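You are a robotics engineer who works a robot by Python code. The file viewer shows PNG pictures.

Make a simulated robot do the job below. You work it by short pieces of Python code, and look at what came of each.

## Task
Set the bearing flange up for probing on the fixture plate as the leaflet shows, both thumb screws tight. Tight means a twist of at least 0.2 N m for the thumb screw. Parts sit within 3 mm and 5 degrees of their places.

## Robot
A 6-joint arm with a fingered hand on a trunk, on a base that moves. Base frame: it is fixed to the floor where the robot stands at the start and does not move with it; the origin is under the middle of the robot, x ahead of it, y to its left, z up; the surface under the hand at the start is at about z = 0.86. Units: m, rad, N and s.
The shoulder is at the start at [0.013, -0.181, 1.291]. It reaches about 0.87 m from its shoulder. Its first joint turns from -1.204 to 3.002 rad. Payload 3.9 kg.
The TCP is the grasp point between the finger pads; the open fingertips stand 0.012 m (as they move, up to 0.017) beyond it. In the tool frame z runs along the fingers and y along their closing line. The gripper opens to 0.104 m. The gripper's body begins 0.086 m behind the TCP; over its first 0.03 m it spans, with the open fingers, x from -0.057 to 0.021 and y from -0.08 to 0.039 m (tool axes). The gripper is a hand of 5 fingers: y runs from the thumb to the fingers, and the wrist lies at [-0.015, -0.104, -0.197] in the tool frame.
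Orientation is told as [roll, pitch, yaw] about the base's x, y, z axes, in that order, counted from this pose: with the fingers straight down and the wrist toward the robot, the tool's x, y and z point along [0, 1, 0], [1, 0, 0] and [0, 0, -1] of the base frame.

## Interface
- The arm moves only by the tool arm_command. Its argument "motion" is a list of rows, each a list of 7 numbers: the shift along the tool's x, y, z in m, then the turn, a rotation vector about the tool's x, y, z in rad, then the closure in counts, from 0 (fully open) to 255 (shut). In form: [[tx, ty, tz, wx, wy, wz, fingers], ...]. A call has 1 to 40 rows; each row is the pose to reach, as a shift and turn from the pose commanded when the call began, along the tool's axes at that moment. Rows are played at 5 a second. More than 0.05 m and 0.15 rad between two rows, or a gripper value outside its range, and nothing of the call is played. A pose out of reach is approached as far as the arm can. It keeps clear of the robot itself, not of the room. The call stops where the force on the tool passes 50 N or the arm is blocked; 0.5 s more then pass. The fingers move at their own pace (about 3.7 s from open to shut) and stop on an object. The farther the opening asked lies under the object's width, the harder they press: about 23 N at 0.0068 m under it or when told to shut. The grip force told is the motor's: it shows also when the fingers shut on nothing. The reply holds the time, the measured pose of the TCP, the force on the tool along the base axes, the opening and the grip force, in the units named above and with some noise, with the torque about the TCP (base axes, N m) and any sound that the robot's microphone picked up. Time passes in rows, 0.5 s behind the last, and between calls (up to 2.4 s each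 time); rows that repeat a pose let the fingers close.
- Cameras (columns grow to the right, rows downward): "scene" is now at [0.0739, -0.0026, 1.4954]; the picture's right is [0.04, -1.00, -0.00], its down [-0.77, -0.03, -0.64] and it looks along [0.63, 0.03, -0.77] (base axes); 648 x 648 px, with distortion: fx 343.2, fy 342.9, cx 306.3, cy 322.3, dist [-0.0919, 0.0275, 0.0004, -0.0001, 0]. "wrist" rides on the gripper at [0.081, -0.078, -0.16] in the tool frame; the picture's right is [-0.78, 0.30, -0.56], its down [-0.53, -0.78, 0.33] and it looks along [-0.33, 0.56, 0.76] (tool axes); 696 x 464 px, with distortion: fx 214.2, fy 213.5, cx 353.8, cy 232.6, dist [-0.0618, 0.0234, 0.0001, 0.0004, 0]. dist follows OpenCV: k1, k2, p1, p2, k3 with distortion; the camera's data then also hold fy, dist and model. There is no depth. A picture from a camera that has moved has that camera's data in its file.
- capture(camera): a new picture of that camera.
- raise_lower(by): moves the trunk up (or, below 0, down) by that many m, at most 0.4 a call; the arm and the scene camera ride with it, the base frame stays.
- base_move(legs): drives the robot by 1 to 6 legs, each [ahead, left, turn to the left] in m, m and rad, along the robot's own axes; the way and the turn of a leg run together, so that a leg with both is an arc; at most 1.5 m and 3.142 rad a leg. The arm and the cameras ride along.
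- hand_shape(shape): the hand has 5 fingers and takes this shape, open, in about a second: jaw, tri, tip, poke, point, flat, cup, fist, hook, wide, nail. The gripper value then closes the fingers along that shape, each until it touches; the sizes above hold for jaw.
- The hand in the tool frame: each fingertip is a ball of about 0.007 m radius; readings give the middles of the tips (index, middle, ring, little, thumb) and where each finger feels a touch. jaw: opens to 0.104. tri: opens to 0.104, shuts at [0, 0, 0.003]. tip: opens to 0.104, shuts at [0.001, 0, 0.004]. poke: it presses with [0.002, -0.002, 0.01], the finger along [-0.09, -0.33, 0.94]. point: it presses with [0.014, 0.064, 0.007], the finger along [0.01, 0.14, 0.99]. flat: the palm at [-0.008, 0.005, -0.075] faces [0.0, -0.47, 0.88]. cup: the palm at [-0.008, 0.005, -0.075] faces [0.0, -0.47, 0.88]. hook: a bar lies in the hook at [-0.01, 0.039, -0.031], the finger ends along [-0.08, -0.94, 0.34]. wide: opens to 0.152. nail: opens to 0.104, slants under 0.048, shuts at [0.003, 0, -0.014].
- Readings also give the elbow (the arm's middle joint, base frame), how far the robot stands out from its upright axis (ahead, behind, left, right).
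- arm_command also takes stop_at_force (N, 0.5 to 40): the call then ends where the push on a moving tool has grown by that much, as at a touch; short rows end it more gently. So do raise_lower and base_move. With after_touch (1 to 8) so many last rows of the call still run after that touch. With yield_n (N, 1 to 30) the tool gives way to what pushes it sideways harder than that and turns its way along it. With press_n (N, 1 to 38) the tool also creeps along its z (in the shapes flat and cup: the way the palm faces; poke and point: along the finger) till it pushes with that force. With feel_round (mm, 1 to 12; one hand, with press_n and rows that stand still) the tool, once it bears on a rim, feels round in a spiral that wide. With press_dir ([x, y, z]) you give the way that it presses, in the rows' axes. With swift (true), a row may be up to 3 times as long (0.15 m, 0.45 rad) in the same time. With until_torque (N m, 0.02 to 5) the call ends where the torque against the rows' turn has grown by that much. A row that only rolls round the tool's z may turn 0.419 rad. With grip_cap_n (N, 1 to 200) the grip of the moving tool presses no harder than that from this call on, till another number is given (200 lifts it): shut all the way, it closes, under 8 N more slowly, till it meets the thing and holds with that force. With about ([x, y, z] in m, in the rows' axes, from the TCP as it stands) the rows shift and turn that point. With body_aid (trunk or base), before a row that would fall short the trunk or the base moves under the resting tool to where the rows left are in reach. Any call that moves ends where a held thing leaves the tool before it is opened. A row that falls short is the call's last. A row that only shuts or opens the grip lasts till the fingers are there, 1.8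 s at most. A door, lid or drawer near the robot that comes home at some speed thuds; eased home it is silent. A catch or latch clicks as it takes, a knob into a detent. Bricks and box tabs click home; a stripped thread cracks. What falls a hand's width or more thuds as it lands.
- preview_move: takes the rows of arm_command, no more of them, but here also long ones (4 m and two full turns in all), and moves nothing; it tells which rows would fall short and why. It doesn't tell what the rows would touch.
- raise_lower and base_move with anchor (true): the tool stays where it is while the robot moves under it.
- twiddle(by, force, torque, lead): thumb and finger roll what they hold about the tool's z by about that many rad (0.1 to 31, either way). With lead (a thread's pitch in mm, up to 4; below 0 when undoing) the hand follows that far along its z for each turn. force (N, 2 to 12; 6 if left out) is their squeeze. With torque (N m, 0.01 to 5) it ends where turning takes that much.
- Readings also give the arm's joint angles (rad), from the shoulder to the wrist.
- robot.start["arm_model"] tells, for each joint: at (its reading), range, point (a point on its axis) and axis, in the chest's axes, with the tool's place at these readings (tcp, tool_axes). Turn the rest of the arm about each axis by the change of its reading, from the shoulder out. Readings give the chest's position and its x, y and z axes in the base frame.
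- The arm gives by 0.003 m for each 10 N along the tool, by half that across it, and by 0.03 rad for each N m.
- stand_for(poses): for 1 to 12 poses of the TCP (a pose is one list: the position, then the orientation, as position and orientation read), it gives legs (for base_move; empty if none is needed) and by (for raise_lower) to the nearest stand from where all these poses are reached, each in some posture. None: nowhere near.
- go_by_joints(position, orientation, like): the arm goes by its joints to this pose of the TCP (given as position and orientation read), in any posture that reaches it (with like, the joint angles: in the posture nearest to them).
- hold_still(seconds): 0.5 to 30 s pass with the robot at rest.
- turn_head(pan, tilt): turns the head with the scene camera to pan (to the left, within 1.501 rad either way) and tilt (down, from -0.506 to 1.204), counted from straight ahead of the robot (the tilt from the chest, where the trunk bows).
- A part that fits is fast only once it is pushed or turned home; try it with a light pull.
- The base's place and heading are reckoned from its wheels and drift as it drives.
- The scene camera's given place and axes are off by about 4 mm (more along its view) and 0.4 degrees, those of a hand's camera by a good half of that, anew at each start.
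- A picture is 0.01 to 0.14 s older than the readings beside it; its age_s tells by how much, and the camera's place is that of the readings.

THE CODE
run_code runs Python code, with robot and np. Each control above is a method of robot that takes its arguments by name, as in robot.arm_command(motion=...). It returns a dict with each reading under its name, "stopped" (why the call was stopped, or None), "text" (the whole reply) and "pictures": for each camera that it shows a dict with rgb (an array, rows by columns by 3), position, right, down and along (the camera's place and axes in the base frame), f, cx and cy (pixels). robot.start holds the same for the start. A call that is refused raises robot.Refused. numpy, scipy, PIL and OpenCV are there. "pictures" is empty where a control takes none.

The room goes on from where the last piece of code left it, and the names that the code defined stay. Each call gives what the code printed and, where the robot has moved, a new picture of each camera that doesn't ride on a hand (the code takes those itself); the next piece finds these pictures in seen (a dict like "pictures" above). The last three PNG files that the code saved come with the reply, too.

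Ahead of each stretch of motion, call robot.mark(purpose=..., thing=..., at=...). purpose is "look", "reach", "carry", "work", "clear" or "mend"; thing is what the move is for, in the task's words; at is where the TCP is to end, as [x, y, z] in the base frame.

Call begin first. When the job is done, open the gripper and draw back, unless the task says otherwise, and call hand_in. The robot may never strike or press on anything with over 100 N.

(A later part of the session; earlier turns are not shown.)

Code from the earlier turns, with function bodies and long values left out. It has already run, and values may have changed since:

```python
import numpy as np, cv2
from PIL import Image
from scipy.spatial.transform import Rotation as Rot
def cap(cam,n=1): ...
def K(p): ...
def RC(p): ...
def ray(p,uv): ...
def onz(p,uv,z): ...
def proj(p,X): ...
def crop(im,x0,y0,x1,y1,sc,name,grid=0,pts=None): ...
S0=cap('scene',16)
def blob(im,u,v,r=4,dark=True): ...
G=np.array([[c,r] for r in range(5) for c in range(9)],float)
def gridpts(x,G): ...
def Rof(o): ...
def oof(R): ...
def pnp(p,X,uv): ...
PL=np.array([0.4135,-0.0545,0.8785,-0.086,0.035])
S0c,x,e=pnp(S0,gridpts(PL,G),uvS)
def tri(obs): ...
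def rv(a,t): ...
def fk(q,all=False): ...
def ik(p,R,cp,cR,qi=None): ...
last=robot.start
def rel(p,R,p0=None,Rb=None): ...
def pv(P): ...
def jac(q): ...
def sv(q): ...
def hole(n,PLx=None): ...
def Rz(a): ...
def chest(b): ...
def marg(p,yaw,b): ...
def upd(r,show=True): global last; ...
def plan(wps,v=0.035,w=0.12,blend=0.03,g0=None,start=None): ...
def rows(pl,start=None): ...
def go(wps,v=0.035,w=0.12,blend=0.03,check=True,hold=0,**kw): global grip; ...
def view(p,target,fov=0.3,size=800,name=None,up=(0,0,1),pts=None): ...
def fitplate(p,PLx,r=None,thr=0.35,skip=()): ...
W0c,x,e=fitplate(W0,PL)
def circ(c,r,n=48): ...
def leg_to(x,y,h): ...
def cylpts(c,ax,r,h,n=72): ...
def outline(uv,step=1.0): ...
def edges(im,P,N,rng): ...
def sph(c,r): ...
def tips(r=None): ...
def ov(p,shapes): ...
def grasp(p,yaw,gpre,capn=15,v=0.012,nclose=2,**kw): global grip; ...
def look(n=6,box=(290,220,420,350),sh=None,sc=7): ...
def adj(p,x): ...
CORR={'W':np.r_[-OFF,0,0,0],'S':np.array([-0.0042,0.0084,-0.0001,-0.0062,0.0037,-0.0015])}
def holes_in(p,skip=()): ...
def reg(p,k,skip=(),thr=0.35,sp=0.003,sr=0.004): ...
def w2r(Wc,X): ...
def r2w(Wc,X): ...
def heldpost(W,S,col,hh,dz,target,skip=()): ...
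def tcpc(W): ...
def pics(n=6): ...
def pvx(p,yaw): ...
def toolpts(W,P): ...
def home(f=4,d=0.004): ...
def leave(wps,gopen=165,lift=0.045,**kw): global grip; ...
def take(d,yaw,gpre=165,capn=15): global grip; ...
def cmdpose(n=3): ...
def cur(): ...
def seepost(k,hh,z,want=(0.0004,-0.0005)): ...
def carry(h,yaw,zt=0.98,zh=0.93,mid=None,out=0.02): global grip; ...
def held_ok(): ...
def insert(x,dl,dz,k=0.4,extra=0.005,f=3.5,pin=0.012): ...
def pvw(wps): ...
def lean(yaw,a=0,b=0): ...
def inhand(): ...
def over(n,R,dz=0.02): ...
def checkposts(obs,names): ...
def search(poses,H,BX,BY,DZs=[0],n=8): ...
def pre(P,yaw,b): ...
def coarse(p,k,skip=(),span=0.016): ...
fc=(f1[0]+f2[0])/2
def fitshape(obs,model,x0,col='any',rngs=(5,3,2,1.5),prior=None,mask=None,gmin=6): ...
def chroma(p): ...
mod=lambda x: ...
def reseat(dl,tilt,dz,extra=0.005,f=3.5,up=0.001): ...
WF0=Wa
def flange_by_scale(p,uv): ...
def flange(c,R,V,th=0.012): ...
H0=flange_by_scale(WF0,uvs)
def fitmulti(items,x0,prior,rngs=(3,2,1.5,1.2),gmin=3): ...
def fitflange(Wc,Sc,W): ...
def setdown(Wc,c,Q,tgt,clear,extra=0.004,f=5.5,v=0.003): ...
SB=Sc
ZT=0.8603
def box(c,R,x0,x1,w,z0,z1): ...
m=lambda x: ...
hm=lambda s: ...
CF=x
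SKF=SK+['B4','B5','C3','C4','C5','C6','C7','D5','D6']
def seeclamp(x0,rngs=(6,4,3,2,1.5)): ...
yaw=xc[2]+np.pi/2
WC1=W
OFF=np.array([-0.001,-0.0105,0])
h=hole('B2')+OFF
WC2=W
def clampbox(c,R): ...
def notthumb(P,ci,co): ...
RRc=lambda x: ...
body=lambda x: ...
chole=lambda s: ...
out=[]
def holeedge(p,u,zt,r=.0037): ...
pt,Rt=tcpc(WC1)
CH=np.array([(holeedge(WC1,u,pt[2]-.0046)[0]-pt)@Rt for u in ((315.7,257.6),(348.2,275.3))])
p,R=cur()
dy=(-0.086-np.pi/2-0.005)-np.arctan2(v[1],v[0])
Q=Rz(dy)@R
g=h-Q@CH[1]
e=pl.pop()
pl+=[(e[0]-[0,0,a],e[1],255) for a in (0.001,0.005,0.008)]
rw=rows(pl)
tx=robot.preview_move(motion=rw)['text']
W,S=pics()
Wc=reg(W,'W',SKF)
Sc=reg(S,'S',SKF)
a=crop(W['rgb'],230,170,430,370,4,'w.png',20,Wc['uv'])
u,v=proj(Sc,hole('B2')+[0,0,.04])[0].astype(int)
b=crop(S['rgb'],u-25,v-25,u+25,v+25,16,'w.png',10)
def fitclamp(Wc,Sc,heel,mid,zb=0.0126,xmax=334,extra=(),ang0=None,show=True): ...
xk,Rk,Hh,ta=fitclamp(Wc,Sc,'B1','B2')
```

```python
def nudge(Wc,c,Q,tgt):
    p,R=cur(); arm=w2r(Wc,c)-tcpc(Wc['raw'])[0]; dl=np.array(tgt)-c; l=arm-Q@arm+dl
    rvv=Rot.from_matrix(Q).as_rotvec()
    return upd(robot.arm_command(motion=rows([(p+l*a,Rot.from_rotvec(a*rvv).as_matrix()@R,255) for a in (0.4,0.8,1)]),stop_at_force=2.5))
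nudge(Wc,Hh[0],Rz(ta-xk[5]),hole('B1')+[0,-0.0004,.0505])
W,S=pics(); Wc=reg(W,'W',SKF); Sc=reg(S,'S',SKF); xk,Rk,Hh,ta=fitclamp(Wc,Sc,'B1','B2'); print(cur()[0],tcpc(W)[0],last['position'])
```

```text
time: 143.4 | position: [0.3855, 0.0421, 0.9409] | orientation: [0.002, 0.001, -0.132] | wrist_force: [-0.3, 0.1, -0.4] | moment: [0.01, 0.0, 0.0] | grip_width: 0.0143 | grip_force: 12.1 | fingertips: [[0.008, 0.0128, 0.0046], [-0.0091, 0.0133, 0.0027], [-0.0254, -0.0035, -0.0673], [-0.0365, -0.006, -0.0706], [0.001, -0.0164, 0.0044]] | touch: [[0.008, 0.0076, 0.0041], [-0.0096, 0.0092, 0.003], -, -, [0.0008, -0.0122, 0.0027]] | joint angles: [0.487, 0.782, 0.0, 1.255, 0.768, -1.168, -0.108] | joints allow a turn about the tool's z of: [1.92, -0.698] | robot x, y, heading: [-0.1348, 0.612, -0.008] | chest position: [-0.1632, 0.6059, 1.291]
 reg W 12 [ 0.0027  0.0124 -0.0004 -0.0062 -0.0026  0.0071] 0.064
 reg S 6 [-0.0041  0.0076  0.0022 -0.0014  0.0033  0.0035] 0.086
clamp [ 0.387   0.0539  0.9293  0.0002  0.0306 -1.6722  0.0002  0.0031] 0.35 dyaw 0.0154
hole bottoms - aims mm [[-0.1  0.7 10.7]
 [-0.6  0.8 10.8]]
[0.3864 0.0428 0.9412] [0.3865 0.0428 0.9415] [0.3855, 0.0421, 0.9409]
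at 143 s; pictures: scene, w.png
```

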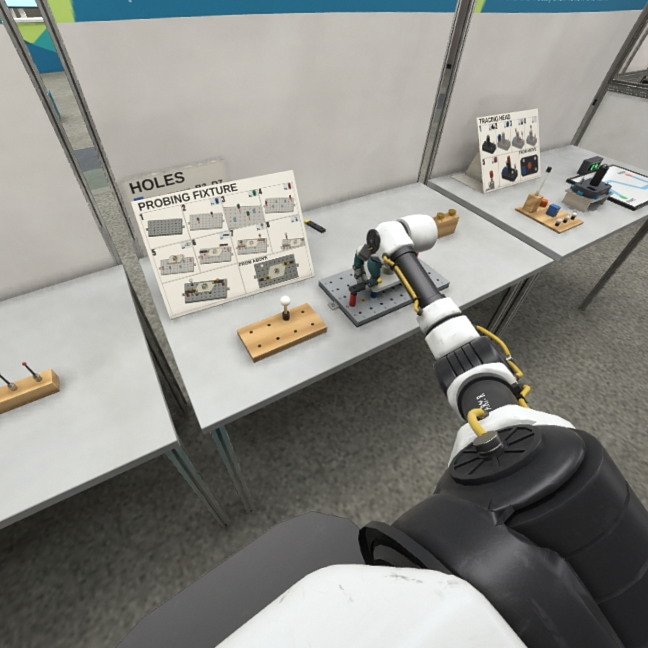

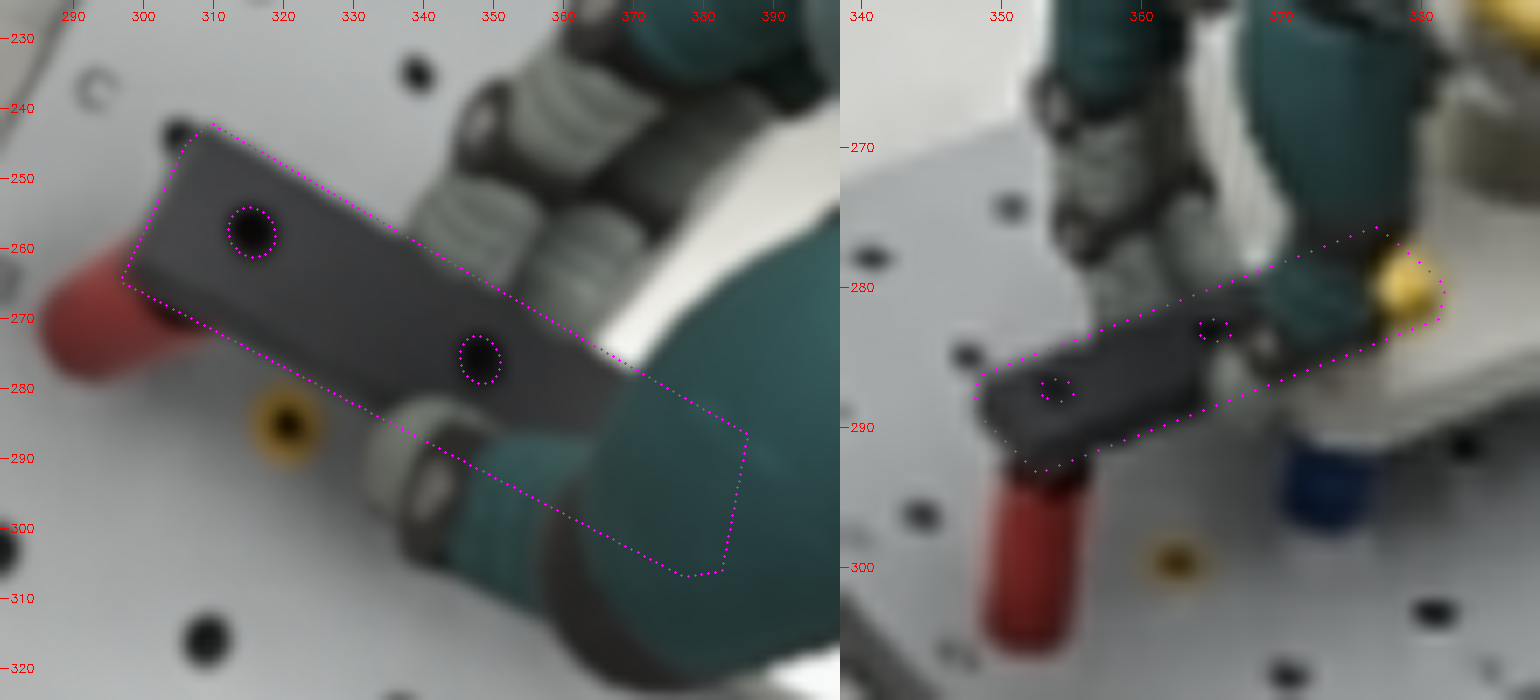

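```python
def lower(Wc,c,Q,tgt,extra=0.003,f=2.5):
    p,R=cur(); arm=w2r(Wc,c)-tcpc(Wc['raw'])[0]; dl=np.array(tgt)-c; l=arm-Q@arm+[dl[0],dl[1],0]
    pl=[(p+l+[0,0,-0.001],Q@R,255)]; n=int(np.ceil((-dl[2]+extra)/0.0025))
    pl+=[(p+l+[0,0,z],Q@R,255) for z in np.linspace(-0.001,dl[2]-extra,n+1)[1:]]
    return upd(robot.arm_command(motion=rows(pl),stop_at_force=f))
lower(Wc,Hh[0],Rz(ta-xk[5]),hole('B1')+[0.0001,0,.04])
W,S=pics(); Wc=reg(W,'W',SKF); Sc=reg(S,'S',SKF); xk,Rk,Hh,ta=fitclamp(Wc,Sc,'B1','B2'); print(cur()[0],tcpc(W)[0],last['position'])
```

```text
time: 145.4 | position: [0.3876, 0.0416, 0.9325] | orientation: [0.005, 0.0, -0.116] | wrist_force: [-0.3, 0.8, 0.4] | moment: [-0.03, 0.0, 0.01] | grip_width: 0.014 | grip_force: 11.7 | fingertips: [[0.0094, 0.0135, 0.0047], [-0.009, 0.0143, 0.0023], [-0.0254, -0.0035, -0.0673], [-0.0365, -0.006, -0.0706], [-0.0007, -0.0164, 0.0027]] | touch: [[0.008, 0.0079, 0.0038], [-0.0087, 0.0087, 0.0029], -, -, [-0.0003, -0.0126, 0.0034]] | joint angles: [0.503, 0.77, 0.0, 1.211, 0.777, -1.15, -0.155] | joints allow a turn about the tool's z of: [1.92, -0.524] | robot x, y, heading: [-0.1348, 0.612, -0.008] | chest position: [-0.1634, 0.6061, 1.291] | stopped in row 7: the force on the tool changed by as much as was asked; the commanded pose now lies on the row's line, as far along as the tool got
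 reg W 11 [ 0.0026  0.0129  0.0001 -0.005  -0.0033  0.008 ] 0.088
 reg S 7 [-0.004   0.007   0.0027 -0.0008  0.0036  0.0038] 0.07
clamp [ 0.3888  0.0521  0.9202 -0.0058  0.0022 -1.6538  0.0005  0.0033] 0.36 dyaw -0.003
hole bottoms - aims mm [[ 1.  -1.   1.5]
 [ 1.1 -1.   1.7]]
[0.3871 0.0421 0.9314] [0.388  0.0408 0.9319] [0.3876, 0.0416, 0.9325]
at 145 s; pictures: scene, w.png
```

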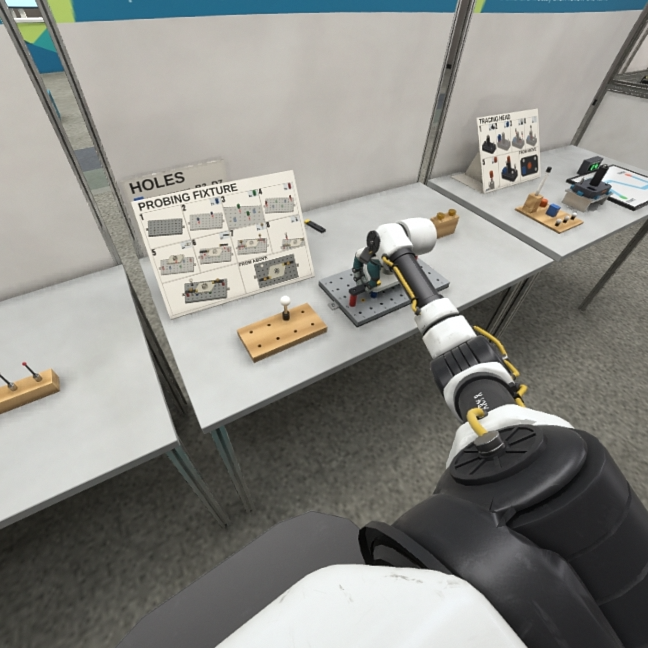

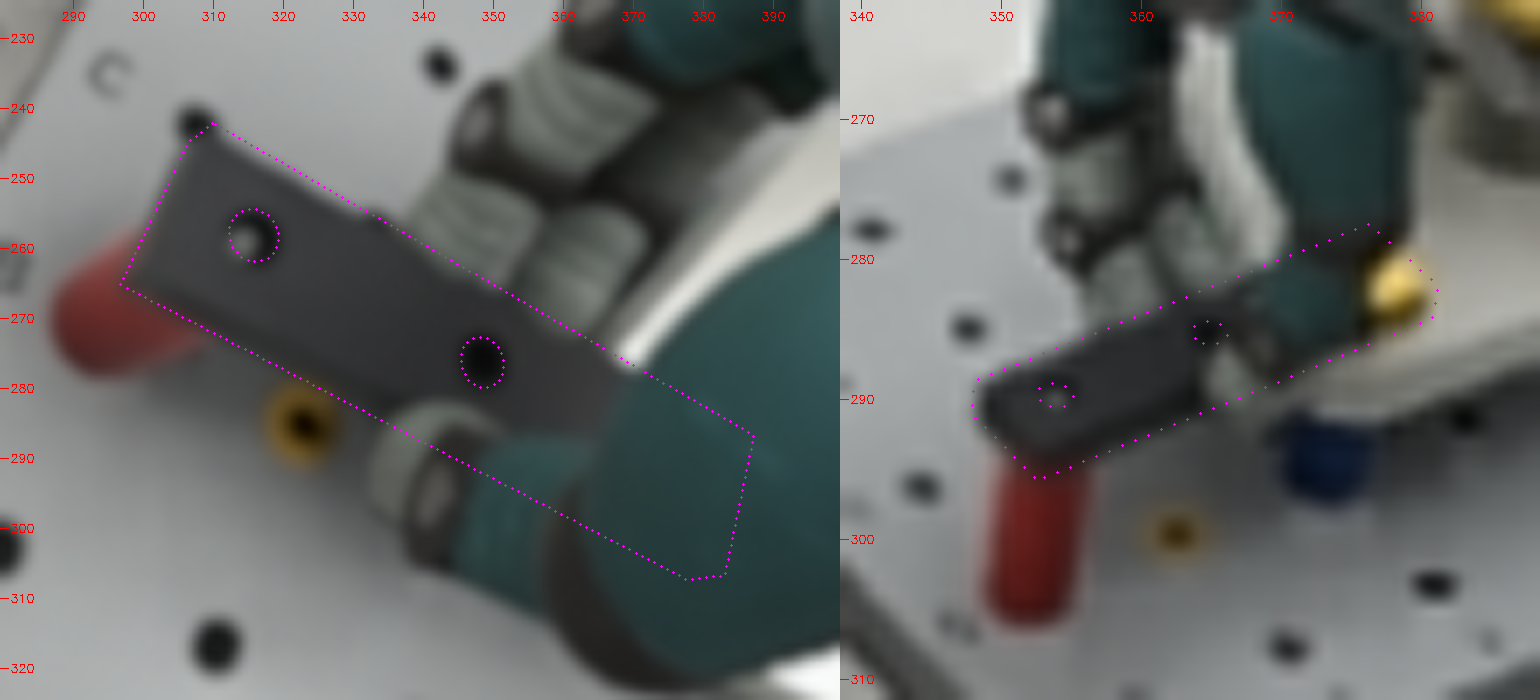

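```python
robot.mark(purpose='work',thing='clamp',at=[0.387,0.043,0.93])
p,R=cur()
upd(robot.arm_command(motion=rows([(p+[-.0007,.0006,z],R,255) for z in (0,-.0015,-.003,-.0045)]),stop_at_force=3))
W,S=pics(); Wc=reg(W,'W',SKF); Sc=reg(S,'S',SKF); xk,Rk,Hh,ta=fitclamp(Wc,Sc,'B1','B2'); print(cur()[0],tcpc(W)[0],last['position'])
```

```text
time: 146.9 | position: [0.3857, 0.042, 0.9319] | orientation: [0.003, -0.001, -0.117] | wrist_force: [-0.4, -0.9, 1.5] | moment: [-0.01, -0.03, 0.0] | grip_width: 0.0135 | grip_force: 12.0 | fingertips: [[0.0087, 0.0128, 0.0043], [-0.0079, 0.014, 0.004], [-0.0254, -0.0035, -0.0673], [-0.0365, -0.006, -0.0706], [-0.0007, -0.0164, 0.0027]] | touch: [[0.0088, 0.0085, 0.0042], [-0.0093, 0.0089, 0.004], -, -, [-0.0004, -0.0115, 0.003]] | joint angles: [0.496, 0.771, 0.0, 1.218, 0.778, -1.15, -0.152] | joints allow a turn about the tool's z of: [1.92, -0.524] | robot x, y, heading: [-0.1348, 0.612, -0.008] | chest position: [-0.1635, 0.6063, 1.291] | stopped in row 4: the force on the tool changed by as much as was asked; the commanded pose now lies on the row's line, as far along as the tool got
 reg W 11 [ 0.0028  0.0118 -0.0005 -0.0036 -0.0022  0.0079] 0.064
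 reg S 7 [-0.004   0.0068  0.0022 -0.0008  0.0033  0.0037] 0.068
clamp [ 0.3878  0.0522  0.9202  0.0002  0.0019 -1.6463  0.0004  0.0033] 0.47 dyaw -0.0105
hole bottoms - aims mm [[-0.2 -0.9  1.7]
 [ 0.2 -1.   1.7]]
[0.3865 0.0428 0.9312] [0.3869 0.0416 0.9327] [0.3857, 0.042, 0.9319]
at 147 s; pictures: scene, w.png
```

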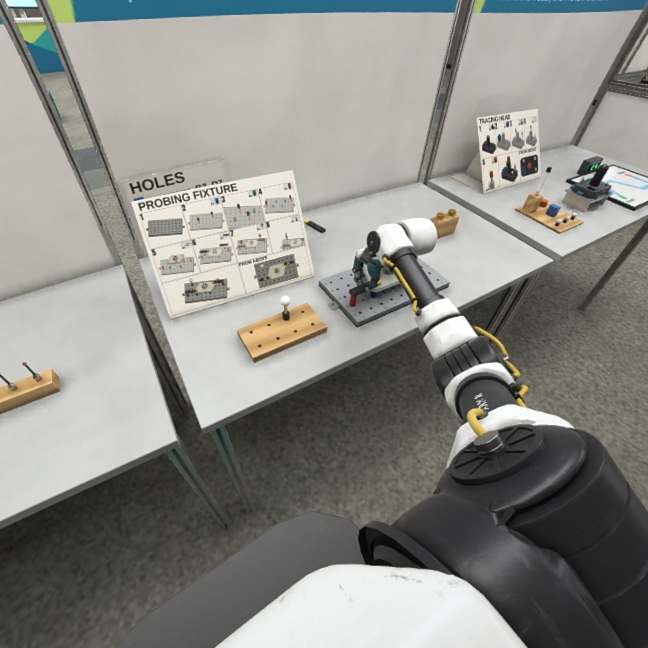

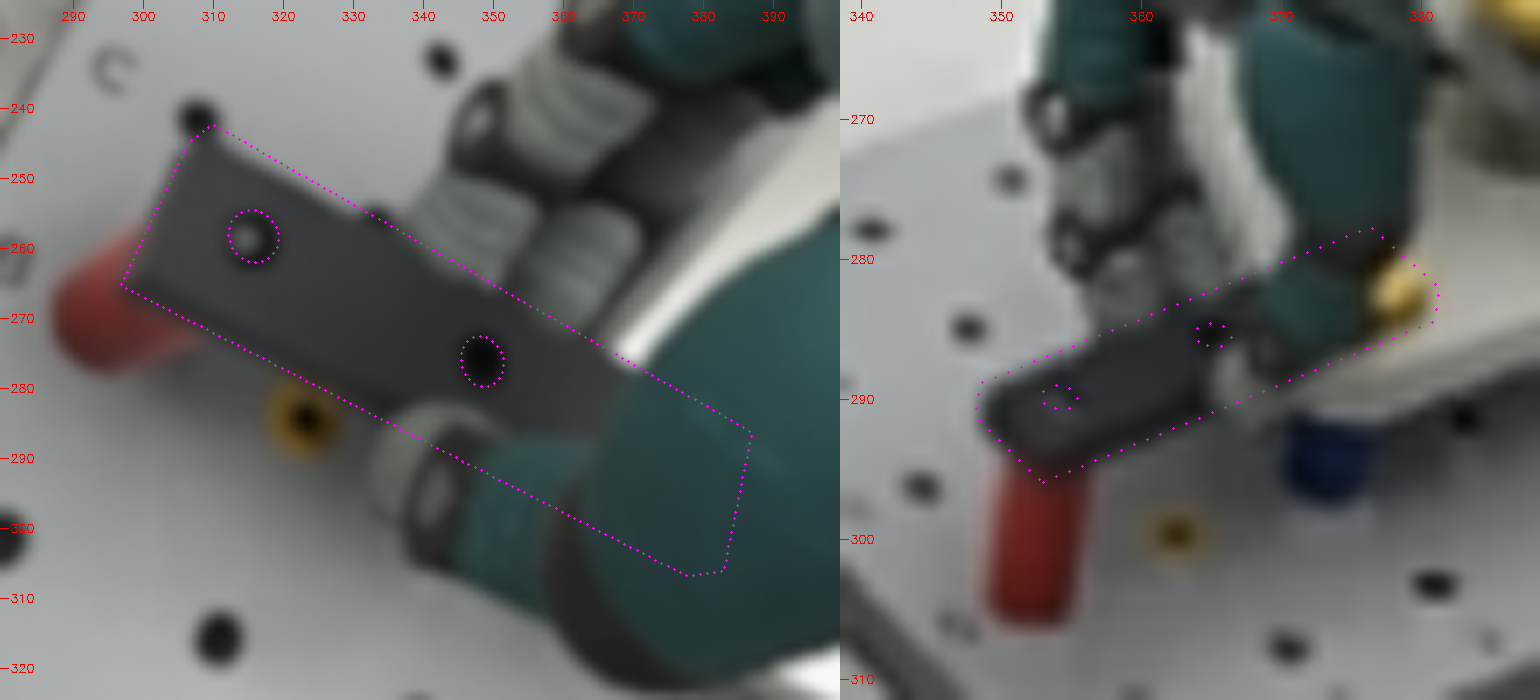

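```python
s1=tri([(S0c,(501.2,333)),(W0c,(322,252.5))])[0]; s2=tri([(S0c,(527.3,335.3)),(W0c,(350.2,272.8))])[0]
WF0c=adj(WF0,np.r_[np.r_[fc[:2],0]-np.r_[H0.mean(0)[:2],0],0,0,0])
pp=np.concatenate([circ(s-[0,0,dz],.012) for s in (s1,s2) for dz in (0,.01)])
a=crop(WF0['rgb'],375,335,515,464,5,'a.png',10,proj(WF0c,pp))
b=crop(S0['rgb'],480,320,540,363,15,'a.png',10,proj(S0c,pp))
Image.fromarray(np.hstack([a,b])).save('a.png')
pF=np.r_[CF[:2],0.872]; d8=hole('D8'); b2=hole('B2')
far=[[(pF,CF[2]),(pF+[0,0,.09],CF[2])]]; plc=[[(d8+[0,0,.052],1.485),(d8+[0,0,.09],1.485)]]
scr=[[(s1,y),(s1+[0,0,.08],y)] for y in (-0.5,0,0.5)]; sd8=[[(d8+[0,0,.06],y),(d8+[0,0,.14],y)] for y in (-0.5,0,0.5,1.0)]
search([far,plc,scr,sd8],[0,0.25,0.5,0.75],[-0.02,0.01,0.04,0.07,0.1],[-0.1,-0.05,0,0.05,0.1,0.15,0.2])
```

```text
(np.float64(-0.32), array([ 0.04, -0.05,  0.25,  0.  ]), array([-0.32]), [np.float64(0.15)])
(np.float64(-0.4), array([0.07, 0.  , 0.25, 0.  ]), array([ 1.2, -0.4]), [np.float64(0.15), 1.49])
(np.float64(-0.41), array([0.01, 0.2 , 0.75, 0.  ]), array([-0.41]), [np.float64(0.15)])
(np.float64(-0.42), array([0.1, 0. , 0. , 0. ]), array([-0.42]), [np.float64(0.15)])
(np.float64(-0.46), array([ 0.07, -0.1 ,  0.25,  0.  ]), array([ 0.27, -0.46]), [np.float64(0.15), 1.49])
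(np.float64(-0.52), array([0.07, 0.2 , 0.75, 0.  ]), array([-0.52]), [np.float64(0.15)])
(np.float64(-0.53), array([ 0.07, -0.05,  0.25,  0.  ]), array([ 0.84, -0.53]), [np.float64(0.15), 1.49])
(np.float64(-0.54), array([0.07, 0.1 , 0.  , 0.  ]), array([-0.54]), [np.float64(0.15)])
at 147 s; pictures: a.png
```

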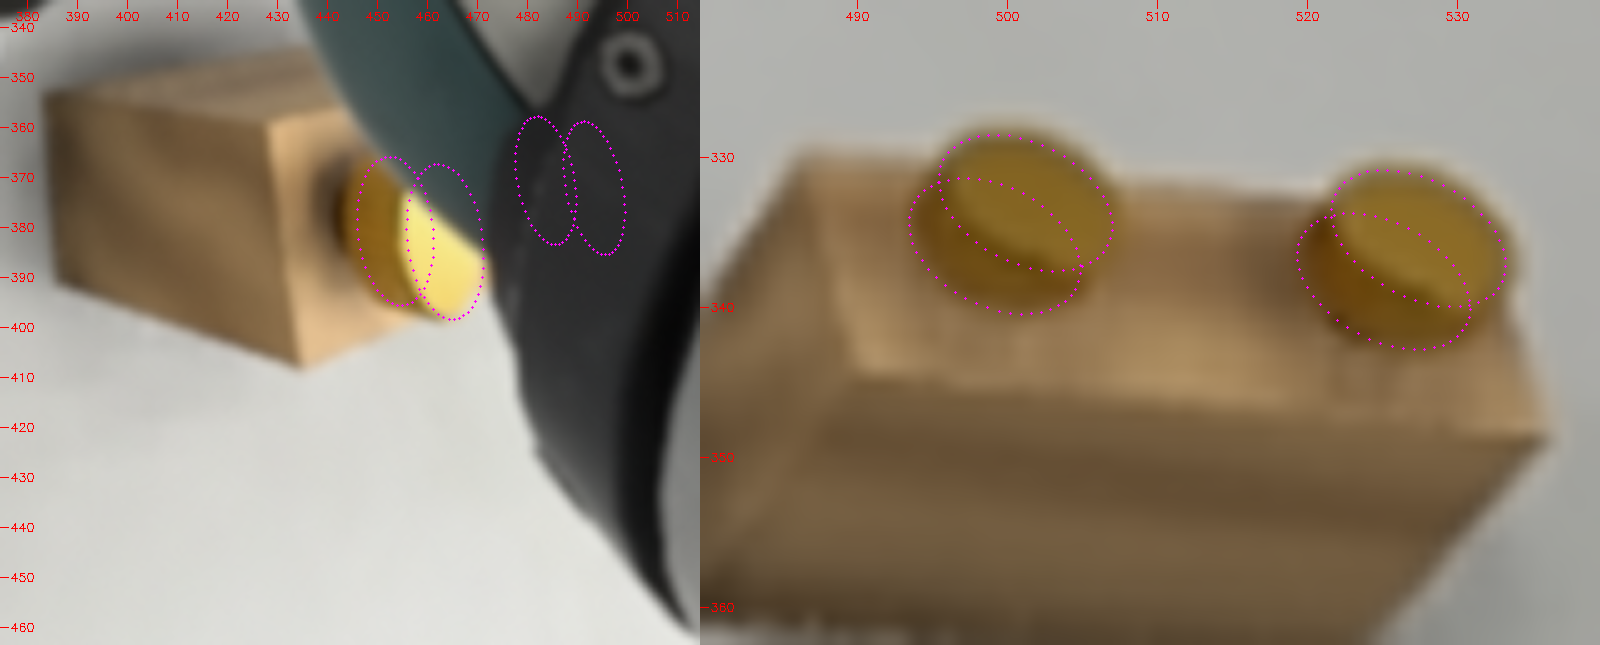

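```python
search([far],[0.1,0.25,0.4],[0.03,0.05,0.07],[-0.02,0.03,0.08,0.13],n=14)
print()
scr2=[[(s2,y),(s2+[0,0,.08],y)] for y in (-0.8,-0.4,0)]; scr=[[(s1,y),(s1+[0,0,.08],y)] for y in (-0.8,-0.4,0)]
sb2=[[(b2+[0,0,.06],y),(b2+[0,0,.135],y)] for y in (0.3,0.7,1.0)]
search([plc,scr2,scr,sd8],[-0.3,-0.1,0.1,0.25],[-0.12,-0.08,-0.04,0.0],[0,0.05,0.1,0.15,0.2,0.25],n=12)
print()
search([sb2,scr],[-0.1,0.1,0.25],[-0.14,-0.1,-0.06],[0.1,0.15,0.2,0.25],DZs=[0,0.05],n=6)
```

```text
(np.float64(1.78), array([0.07, 0.03, 0.4 , 0.  ]), array([1.78]), [np.float64(0.15)])
(np.float64(1.72), array([0.07, 0.08, 0.4 , 0.  ]), array([1.72]), [np.float64(0.15)])
(np.float64(1.7), array([ 0.07, -0.02,  0.4 ,  0.  ]), array([1.7]), [np.float64(0.15)])
(np.float64(1.56), array([0.07, 0.13, 0.4 , 0.  ]), array([1.56]), [np.float64(0.15)])
(np.float64(1.38), array([0.05, 0.03, 0.4 , 0.  ]), array([1.38]), [np.float64(0.15)])
(np.float64(1.36), array([0.05, 0.08, 0.4 , 0.  ]), array([1.36]), [np.float64(0.15)])
(np.float64(1.31), array([0.07, 0.08, 0.25, 0.  ]), array([1.31]), [np.float64(0.15)])
(np.float64(1.28), array([0.07, 0.03, 0.25, 0.  ]), array([1.28]), [np.float64(0.15)])
(np.float64(1.28), array([ 0.05, -0.02,  0.4 ,  0.  ]), array([1.28]), [np.float64(0.15)])
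(np.float64(1.21), array([0.07, 0.13, 0.25, 0.  ]), array([1.21]), [np.float64(0.15)])
(np.float64(1.21), array([0.05, 0.13, 0.4 , 0.  ]), array([1.21]), [np.float64(0.15)])
(np.float64(1.12), array([ 0.07, -0.02,  0.25,  0.  ]), array([1.12]), [np.float64(0.15)])
(np.float64(0.89), array([0.03, 0.03, 0.4 , 0.  ]), array([0.89]), [np.float64(0.15)])
(np.float64(0.89), array([0.03, 0.08, 0.4 , 0.  ]), array([0.89]), [np.float64(0.15)])

(np.float64(0.86), array([-0.12,  0.05,  0.25,  0.  ]), array([0.86, 0.98, 1.29, 1.19]), [1.49, -0.8, -0.8, 0])
(np.float64(0.85), array([-0.12,  0.  ,  0.25,  0.  ]), array([0.85, 1.23, 1.56, 1.47]), [1.49, -0.8, -0.8, 1.0])
(np.float64(0.76), array([-0.08,  0.  ,  0.25,  0.  ]), array([0.93, 0.76, 1.18, 1.03]), [1.49, -0.8, -0.8, 1.0])
(np.float64(0.57), array([-0.04,  0.1 ,  0.1 ,  0.  ]), array([0.57, 1.02, 1.28, 0.75]), [1.49, -0.8, -0.8, 1.0])
(np.float64(0.55), array([-0.12,  0.1 ,  0.25,  0.  ]), array([0.55, 0.73, 1.03, 0.9 ]), [1.49, -0.8, -0.8, -0.5])
(np.float64(0.45), array([-0.08,  0.05,  0.25,  0.  ]), array([0.45, 0.5 , 0.87, 0.67]), [1.49, -0.8, -0.8, 1.0])
(np.float64(0.42), array([-0.08,  0.15,  0.1 ,  0.  ]), array([0.42, 0.68, 1.21, 1.03]), [1.49, -0.8, -0.8, -0.5])
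(np.float64(0.4), array([-0.04,  0.05,  0.1 ,  0.  ]), array([0.4 , 1.19, 1.5 , 1.11]), [1.49, -0.8, -0.8, 1.0])
(np.float64(0.4), array([0.  , 0.05, 0.1 , 0.  ]), array([0.63, 0.52, 0.91, 0.4 ]), [1.49, -0.8, -0.8, 1.0])
(np.float64(0.35), array([-0.08,  0.1 ,  0.1 ,  0.  ]), array([0.35, 1.19, 1.52, 1.21]), [1.49, -0.8, -0.8, 0])
(np.float64(0.26), array([-0.12,  0.1 ,  0.1 ,  0.  ]), array([0.26, 0.63, 1.14, 1.71]), [1.49, -0.8, -0.8, 0])
(np.float64(0.26), array([-0.04,  0.15,  0.1 ,  0.  ]), array([0.26, 0.85, 1.09, 0.66]), [1.49, -0.8, -0.8, -0.5])

(np.float64(0.86), array([-0.1 ,  0.1 ,  0.25,  0.05]), array([0.86, 1.08]), [1.0, -0.8])
(np.float64(0.83), array([-0.1 ,  0.15,  0.25,  0.05]), array([0.95, 0.83]), [1.0, -0.8])
(np.float64(0.82), array([-0.14,  0.1 ,  0.25,  0.05]), array([1.21, 0.82]), [1.0, -0.8])
(np.float64(0.74), array([-0.06,  0.2 ,  0.1 ,  0.05]), array([0.75, 0.74]), [1.0, -0.8])
(np.float64(0.64), array([-0.14,  0.1 ,  0.25,  0.  ]), array([0.64, 1.  ]), [0.7, -0.8])
(np.float64(0.63), array([-0.1 ,  0.15,  0.25,  0.  ]), array([0.63, 0.69]), [1.0, -0.8])
at 147 s; pictures: none, as the robot has not moved
```

```python
p,R=cur()
robot.mark(purpose='clear',thing='clamp',at=[p[0],p[1],0.985])
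leave([],gopen=150,lift=0.054,v=0.018)
W,S=pics(); Wc=reg(W,'W',SKF); Sc=reg(S,'S',SKF)
def lyingclamp(obs,heel,mid):
    v=hole(mid)-hole(heel); ta=np.arctan2(v[1],v[0])
    bodyw=lambda x:box(x[:3],RRc(x),-.045-x[6],.045+x[6],.02+2*x[6],0,.008)
    holew=lambda s:(lambda x:circ([s,0,.008],x[7],24)@RRc(x).T+x[:3])
    br=lambda P,ci,co:(co.mean(1)>ci.mean(1)+20)&(ci.mean(1)<100)&(np.abs(ci[:,0]-ci[:,1])<10)
    dk=lambda P,ci,co:(co.mean(1)>ci.mean(1)+8)
    it=[a for q in obs for a in [(q,bodyw,1,br),(q,holew(0),1.5,dk)]]
    x,e,D=fitmulti(it,np.r_[hole(mid)+[0,0,.0405],0,0,ta,0,.0034],[.005,.005,.001,.02,.02,.1,.0005,.0003])
    Hh=np.array([[s,0,0] for s in (-.035,0)])@RRc(x).T+x[:3]
    print('clamp',x,round(e,2),'dyaw',round(ta-x[5],4)); print('hole bottoms - aims mm',((Hh-[hole(heel),hole(mid)]-[0,0,.04])*1000).round(1))
    sh=[bodyw(x),holew(0)(x),holew(-.035)(x)]; out=[]
    for q in obs[:2]:
        uv=proj(q,bodyw(x)); u,v=uv.mean(0).astype(int); r=50 if np.ptp(uv,axis=0).max()>60 else (35 if np.ptp(uv,axis=0).max()>40 else 25)
        u=np.clip(u,r,q['rgb'].shape[1]-r); v=np.clip(v,r,q['rgb'].shape[0]-r)
        out.append(crop(q['rgb'],u-r,v-r,u+r,v+r,350//r,'w.png',10,ov(q,sh)))
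    Image.fromarray(np.hstack(out)).save('w.png'); return x
xk1=lyingclamp([Wc,Sc],'B1','B2'); WK1,SK1=Wc,Sc
```

```text
time: 149.6 | position: [0.3859, 0.0436, 0.9855] | orientation: [0.006, 0.002, -0.114] | wrist_force: [-0.9, 0.5, 0.5] | moment: [0.0, -0.02, -0.01] | grip_width: 0.0425 | grip_force: 0.3 | fingertips: [[0.0094, 0.0282, 0.0033], [-0.0083, 0.0292, 0.0037], [-0.0255, -0.0065, -0.0552], [-0.0359, -0.0073, -0.062], [-0.0001, -0.0286, 0.0036]] | joint angles: [0.525, 0.827, 0.0, 1.318, 0.803, -1.262, -0.087] | joints allow a turn about the tool's z of: [1.92, -0.698] | robot x, y, heading: [-0.1348, 0.612, -0.008] | chest position: [-0.1633, 0.606, 1.291]
 reg W 16 [ 0.0023  0.013   0.0008 -0.0037 -0.0019  0.0082] 0.085
 reg S 7 [-0.0038  0.0061  0.0009 -0.0016  0.0031  0.0047] 0.07
clamp [ 0.3875  0.0528  0.9197 -0.0004  0.0055 -1.6368  0.0002  0.0037] 0.2 dyaw -0.02
hole bottoms - aims mm [[-0.8 -0.3  1.2]
 [-0.1 -0.3  1.2]]
at 150 s; pictures: scene, w.png
```

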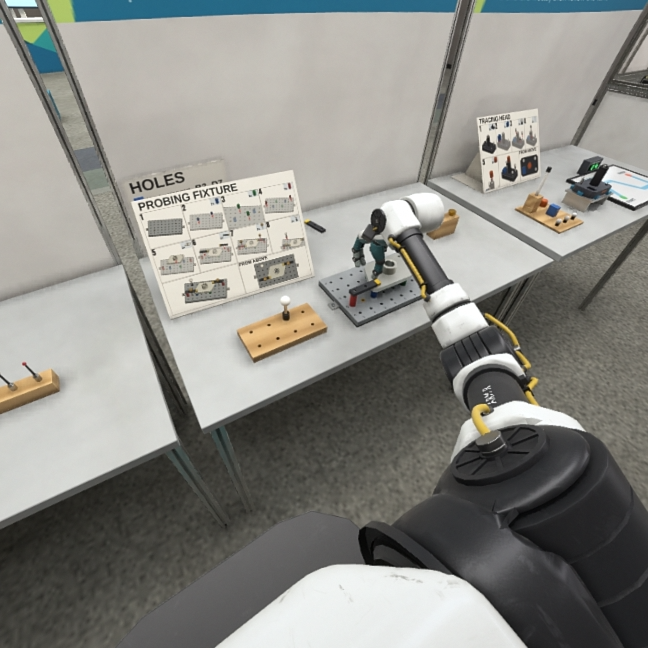

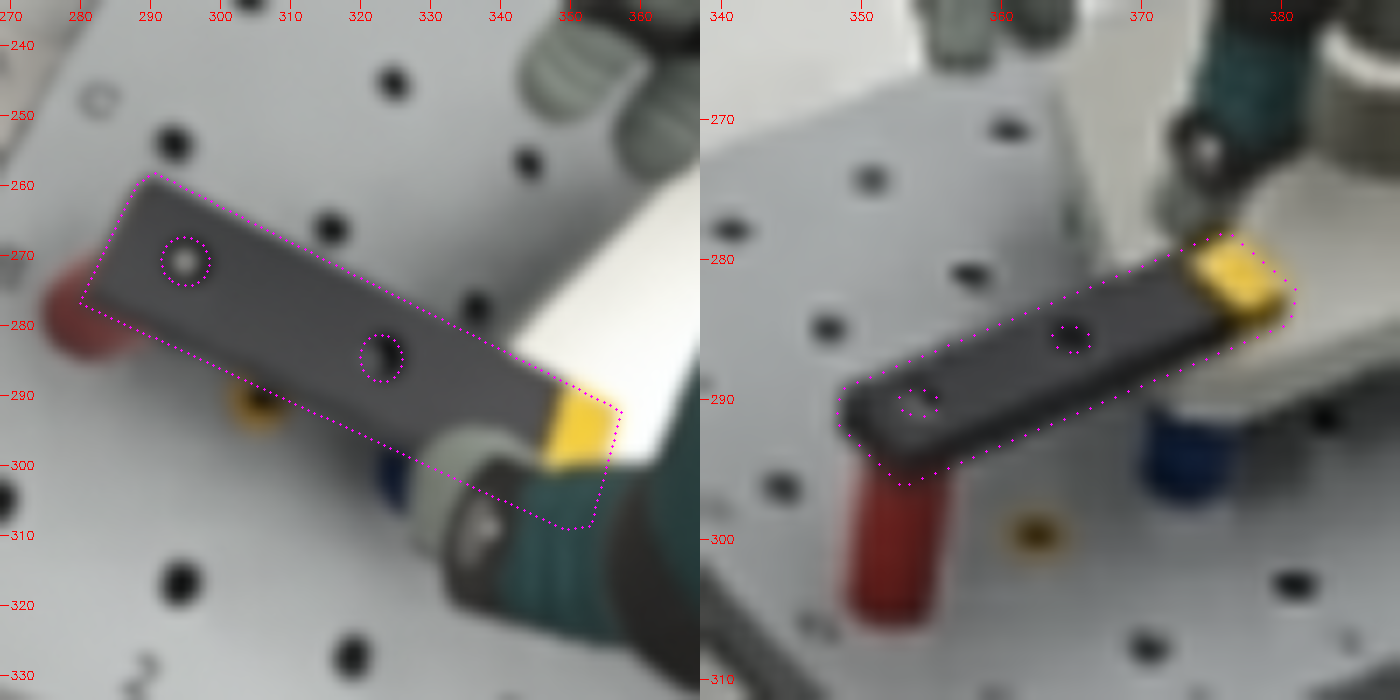

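```python
def sweep(leg,P):
    x0,y0,h0=last['robot x, y, heading']; rp=Rz(-h0)@(np.array(P)-[x0,y0,0]); out=[]
    for t in np.linspace(0,1,6):
        th=leg[2]*t; b=np.array([x0,y0,0])+Rz(h0+th/2)@np.array([leg[0],leg[1],0])*t*np.sinc(th/2/np.pi); out.append(b+Rz(h0+th)@rp)
    return np.array(out)
BC=[0.043,0.07,0.36]; lg=leg_to(*BC); sw=sweep(lg,cur()[0]); print(sw)
assert np.linalg.norm(sw[:,:2]-[0.567,0.08],axis=1).min()>0.12
cf=np.r_[CF[:2],0]+[-0.002,-0.011,0]
robot.mark(purpose='reach',thing='second clamp',at=[cf[0],cf[1],0.872])
upd(robot.base_move(legs=[lg]))
assert last['stopped'] is None
W,S=pics(); SKF2=SKF+['B2']; CORR['S']=np.array([-0.005,0.006,0.0005,-0.005,0.002,0.003]); coarse(S,'S',SKF2); Sc=reg(S,'S',SKF2)
crop(W['rgb'],0,0,696,464,1.5,'w.png',50,np.r_[ov(W,[clampbox(np.r_[cf[:2],ZT],Rz(CF[2]))]),proj(W,gridpts(PL,G)+[-.002,-.011,0])])
```

```text
[[ 0.3865  0.0428  0.9853]
 [ 0.4463 -0.0304  0.9853]
 [ 0.5114 -0.099   0.9853]
 [ 0.5813 -0.1626  0.9853]
 [ 0.6557 -0.2209  0.9853]
 [ 0.7342 -0.2735  0.9853]]
time: 153.8 | position: [0.7324, -0.2681, 0.9877] | orientation: [0.004, 0.001, 0.255] | wrist_force: [-0.4, -0.3, -0.5] | moment: [-0.03, 0.03, 0.0] | grip_width: 0.0425 | grip_force: 0.0 | fingertips: [[0.0094, 0.0282, 0.0033], [-0.0083, 0.0292, 0.0037], [-0.0255, -0.0065, -0.0552], [-0.0359, -0.0073, -0.062], [-0.0001, -0.0286, 0.0036]] | joint angles: [0.527, 0.827, 0.0, 1.316, 0.803, -1.262, -0.089] | robot x, y, heading: [0.0366, 0.071, 0.362] | chest position: [0.0161, 0.0579, 1.2898]
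 reg S 23 [ 0.0021  0.0051  0.0006 -0.0071  0.0033  0.0056] 0.067
Traceback (most recent call last):
  File "code65", line 14, in <module>
    crop(W['rgb'],0,0,696,464,1.5,'w.png',50,np.r_[ov(W,[clampbox(np.r_[cf[:2],ZT],Rz(CF[2]))]),proj(W,gridpts(PL,G)+[-.002,-.011,0])])
    ~~~~^^^^^^^^^^^^^^^^^^^^^^^^^^^^^^^^^^^^^^^^^^^^^^^^^^^^^^^^^^^^^^^^^^^^^^^^^^^^^^^^^^^^^^^^^^^^^^^^^^^^^^^^^^^^^^^^^^^^^^^^^^^^^^^
  File "code2", line 36, in crop
    cv2.circle(c,(int(round((u-x0+.5)*sc-.5)),int(round((v-y0+.5)*sc-.5))),1,(255,0,255),-1)
    ~~~~~~~~~~^^^^^^^^^^^^^^^^^^^^^^^^^^^^^^^^^^^^^^^^^^^^^^^^^^^^^^^^^^^^^^^^^^^^^^^^^^^^^^
cv2.error: OpenCV(4.12.0) :-1: error: (-5:Bad argument) in function 'circle'
> Overload resolution failed:
>  - Can't parse 'center'. Sequence item with index 0 has a wrong type
>  - Can't parse 'center'. Sequence item with index 0 has a wrong type
at 154 s; pictures: scene
```

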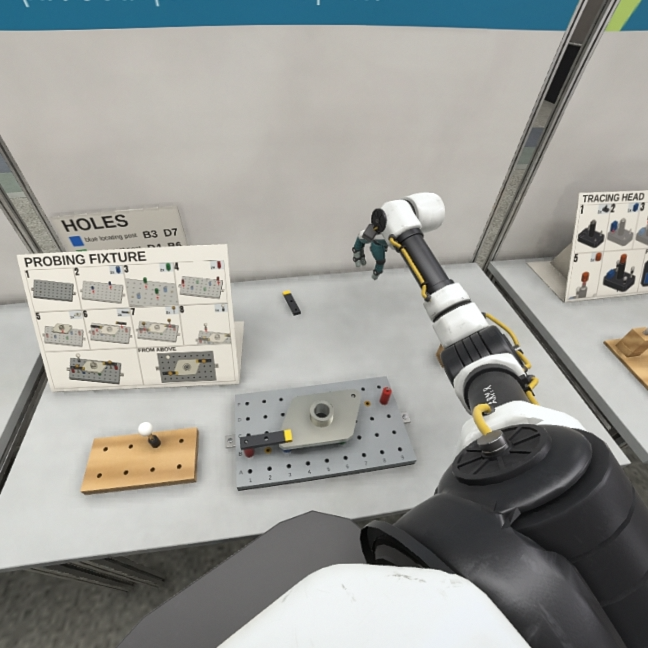

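```python
print('leaflet top right',tri([(S0c,(284.8,197.3)),(Sc,(228,244.5)),(SB,(136,243))]))
xc,Wa=seeclamp([CF[0]-.007,CF[1]-.011,CF[2]-.005],rngs=(5,3,2,1.5))
uv=proj(Wa,np.r_[xc[:2],ZT])[0].astype(int); crop(Wa['rgb'],uv[0]-60,max(uv[1]-50,0),uv[0]+60,uv[1]+50,5,'w0.png',20,ov(Wa,[clampbox(np.r_[xc[:2],ZT-.001],Rz(xc[2]))]))
assert np.hypot(*(xc[:2]-CF[:2]-[-.007,-.011]))<0.007
yaw=xc[2]; g=np.r_[xc[:2],0]-Rof([0,0,yaw])@[0,-0.001,0]
print(pvx(g+[0,0,.872],yaw),pvw([(g+[0,0,.95],yaw),(g+[0,0,.866],yaw)]))
```

```text
leaflet top right (array([0.7337, 0.0677, 1.1059]), [array([0.5, 0.2]), array([-2. , -0.9]), array([1.6, 0.5])])
clamp [ 0.7813 -0.0845  0.1472] 0.19 lag [0.0001 0.0001 0.0016]
(array([ 0.75,  0.3 ,  0.88,  0.2 , -0.99,  0.03]), np.float64(0.0), np.float64(-0.075)) ok
at 154 s; pictures: scene, w.png, w0.png
```

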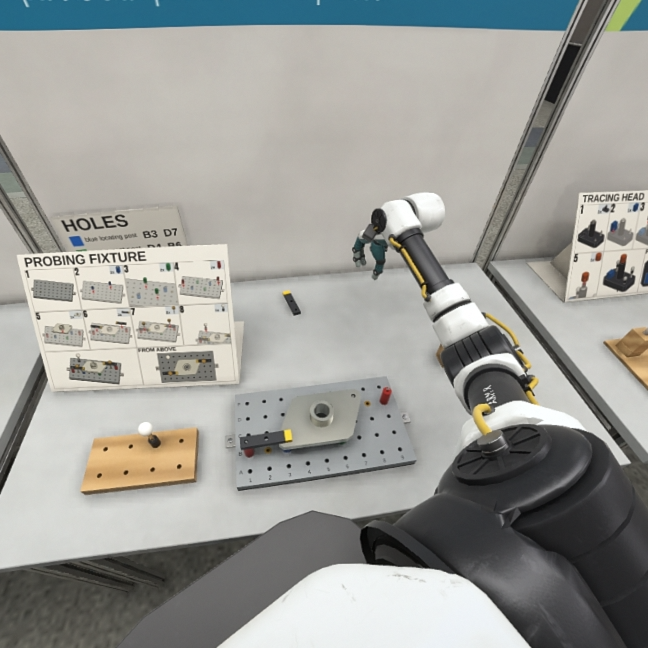

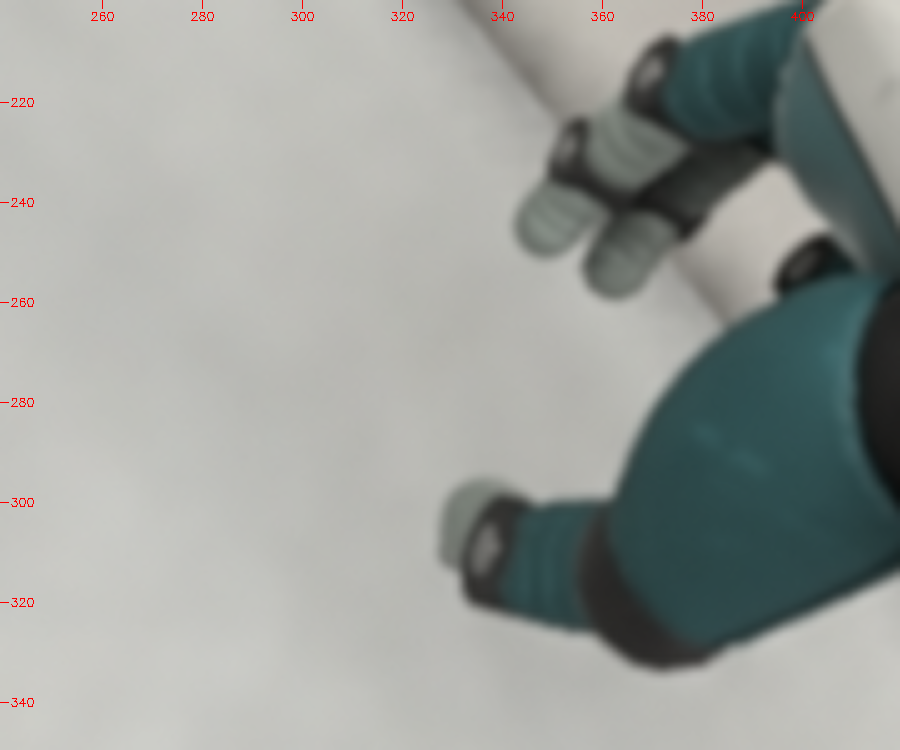

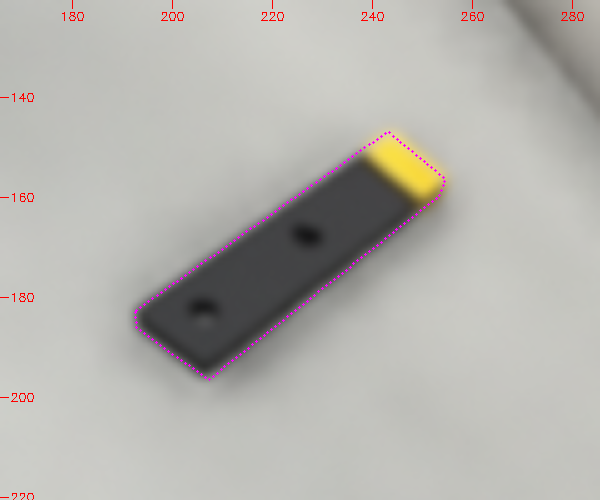

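```python
go([(g+[0,-0.01,0.93],yaw,0),(g+[0,0,0.886],yaw,0)],v=0.024,blend=0.02)
xc,Wa=seeclamp(xc,(3,2,1.5))
p,R=cur(); T=toolpts(Wa,last['fingertips']); Td=T.copy(); Td[:,2]=0.867
print('clamp in tool',(np.r_[xc[:2],0.867]-tcpc(Wa)[0])@R)
crop(Wa['rgb'],280,190,420,370,5,'w.png',20,ov(Wa,[clampbox(np.r_[xc[:2],ZT-.001],Rz(xc[2]))]+[sph(T[i],.007) for i in (0,1,4)]+[circ(Td[i],.006) for i in (0,1,4)]))
```

```text
time: 156.6 | position: [0.7805, -0.0835, 0.8865] | orientation: [0.005, 0.003, 0.151] | wrist_force: [0.5, 0.3, -0.1] | moment: [0.04, -0.01, -0.01] | grip_width: 0.0978 | grip_force: 0.1 | fingertips: [[0.0088, 0.0589, 0.0029], [-0.0076, 0.0583, 0.0037], [-0.0255, -0.0065, -0.0552], [-0.0359, -0.0073, -0.062], [-0.0004, -0.0596, 0.0023]] | joint angles: [0.742, 0.3, 0.0, 0.949, 0.204, -1.054, 0.04] | joints allow a turn about the tool's z of: [1.047, -0.524] | robot x, y, heading: [0.0365, 0.071, 0.362] | chest position: [0.016, 0.0596, 1.2909]
clamp [ 0.78   -0.0839  0.1491] 0.28 lag [-0.0009  0.0003  0.0002]
clamp in tool [ 0.0005 -0.0015  0.0194]
at 158 s; pictures: scene, w.png
```

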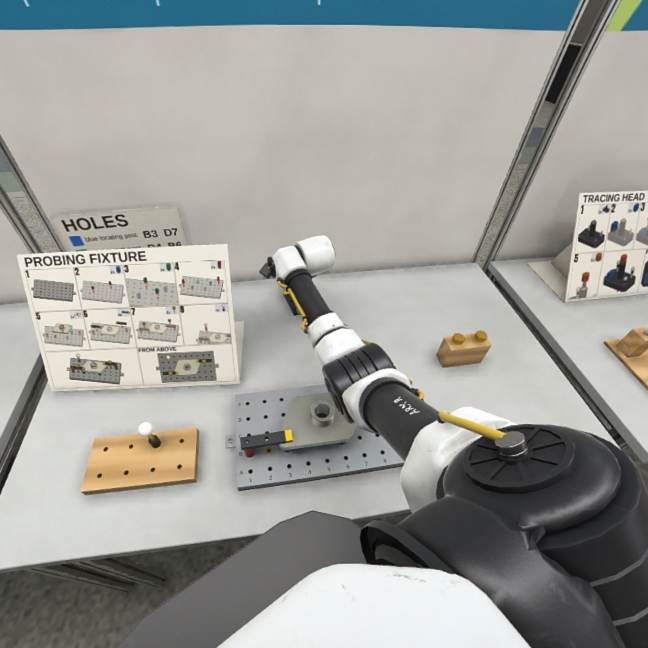

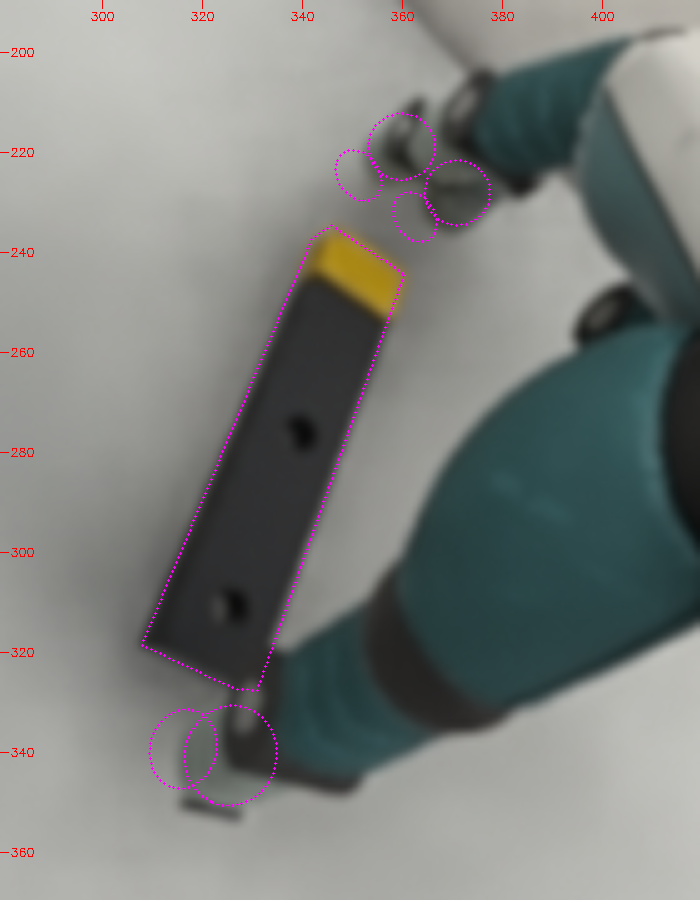

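```python
go([(p+[-0.0007,0.0002,-0.020],R,0)],v=0.003,stop_at_force=2)
print(cur()[0]); assert cur()[0][2]<0.875
upd(robot.arm_command(motion=[[0,0,0,0,0,0,255]]*2,grip_cap_n=10)); grip=255
W,S=pics(); WC3=W; crop(W['rgb'],280,190,420,370,5,'w.png',10)
```

```text
time: 162.1 | position: [0.7829, -0.0837, 0.8706] | orientation: [0.005, 0.001, 0.151] | wrist_force: [-0.9, -1.1, 0.9] | moment: [-0.03, -0.07, 0.01] | grip_width: 0.0978 | grip_force: 0.1 | fingertips: [[0.0088, 0.0589, 0.0029], [-0.0076, 0.0583, 0.0037], [-0.0255, -0.0065, -0.0552], [-0.0359, -0.0073, -0.062], [-0.0004, -0.0596, 0.0023]] | touch: [-, [-0.0134, 0.0624, 0.0121], -, -, -] | joint angles: [0.749, 0.293, 0.0, 0.892, 0.201, -1.002, 0.031] | joints allow a turn about the tool's z of: [1.047, -0.524] | robot x, y, heading: [0.0365, 0.071, 0.362] | chest position: [0.0159, 0.0596, 1.2909] | stopped in row 9: the force on the tool changed by as much as was asked; the commanded pose now lies on the row's line, as far along as the tool got
[ 0.7824 -0.0841  0.8713]
time: 164.4 | position: [0.7829, -0.0838, 0.8708] | orientation: [0.003, 0.0, 0.145] | wrist_force: [-0.3, 0.0, 1.0] | mean force: [0.01, 0.04, 1.12] | moment: [0.01, 0.07, 0.01] | grip_width: 0.0923 | grip_force: 10.1 | fingertips: [[0.008, 0.0507, 0.0056], [-0.0091, 0.0489, 0.0029], [-0.0251, -0.0069, -0.0619], [-0.0352, -0.0071, -0.0676], [-0.0006, -0.0522, 0.0037]] | touch: [[0.0088, 0.0452, 0.0028], [-0.0086, 0.0435, 0.004], -, -, [0.0001, -0.0473, 0.0018]] | joint angles: [0.749, 0.291, 0.0, 0.892, 0.19, -1.002, 0.04] | joints allow a turn about the tool's z of: [1.047, -0.524] | robot x, y, heading: [0.0365, 0.071, 0.362] | chest position: [0.0157, 0.0595, 1.2909]
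at 164 s; pictures: scene, w.png
```

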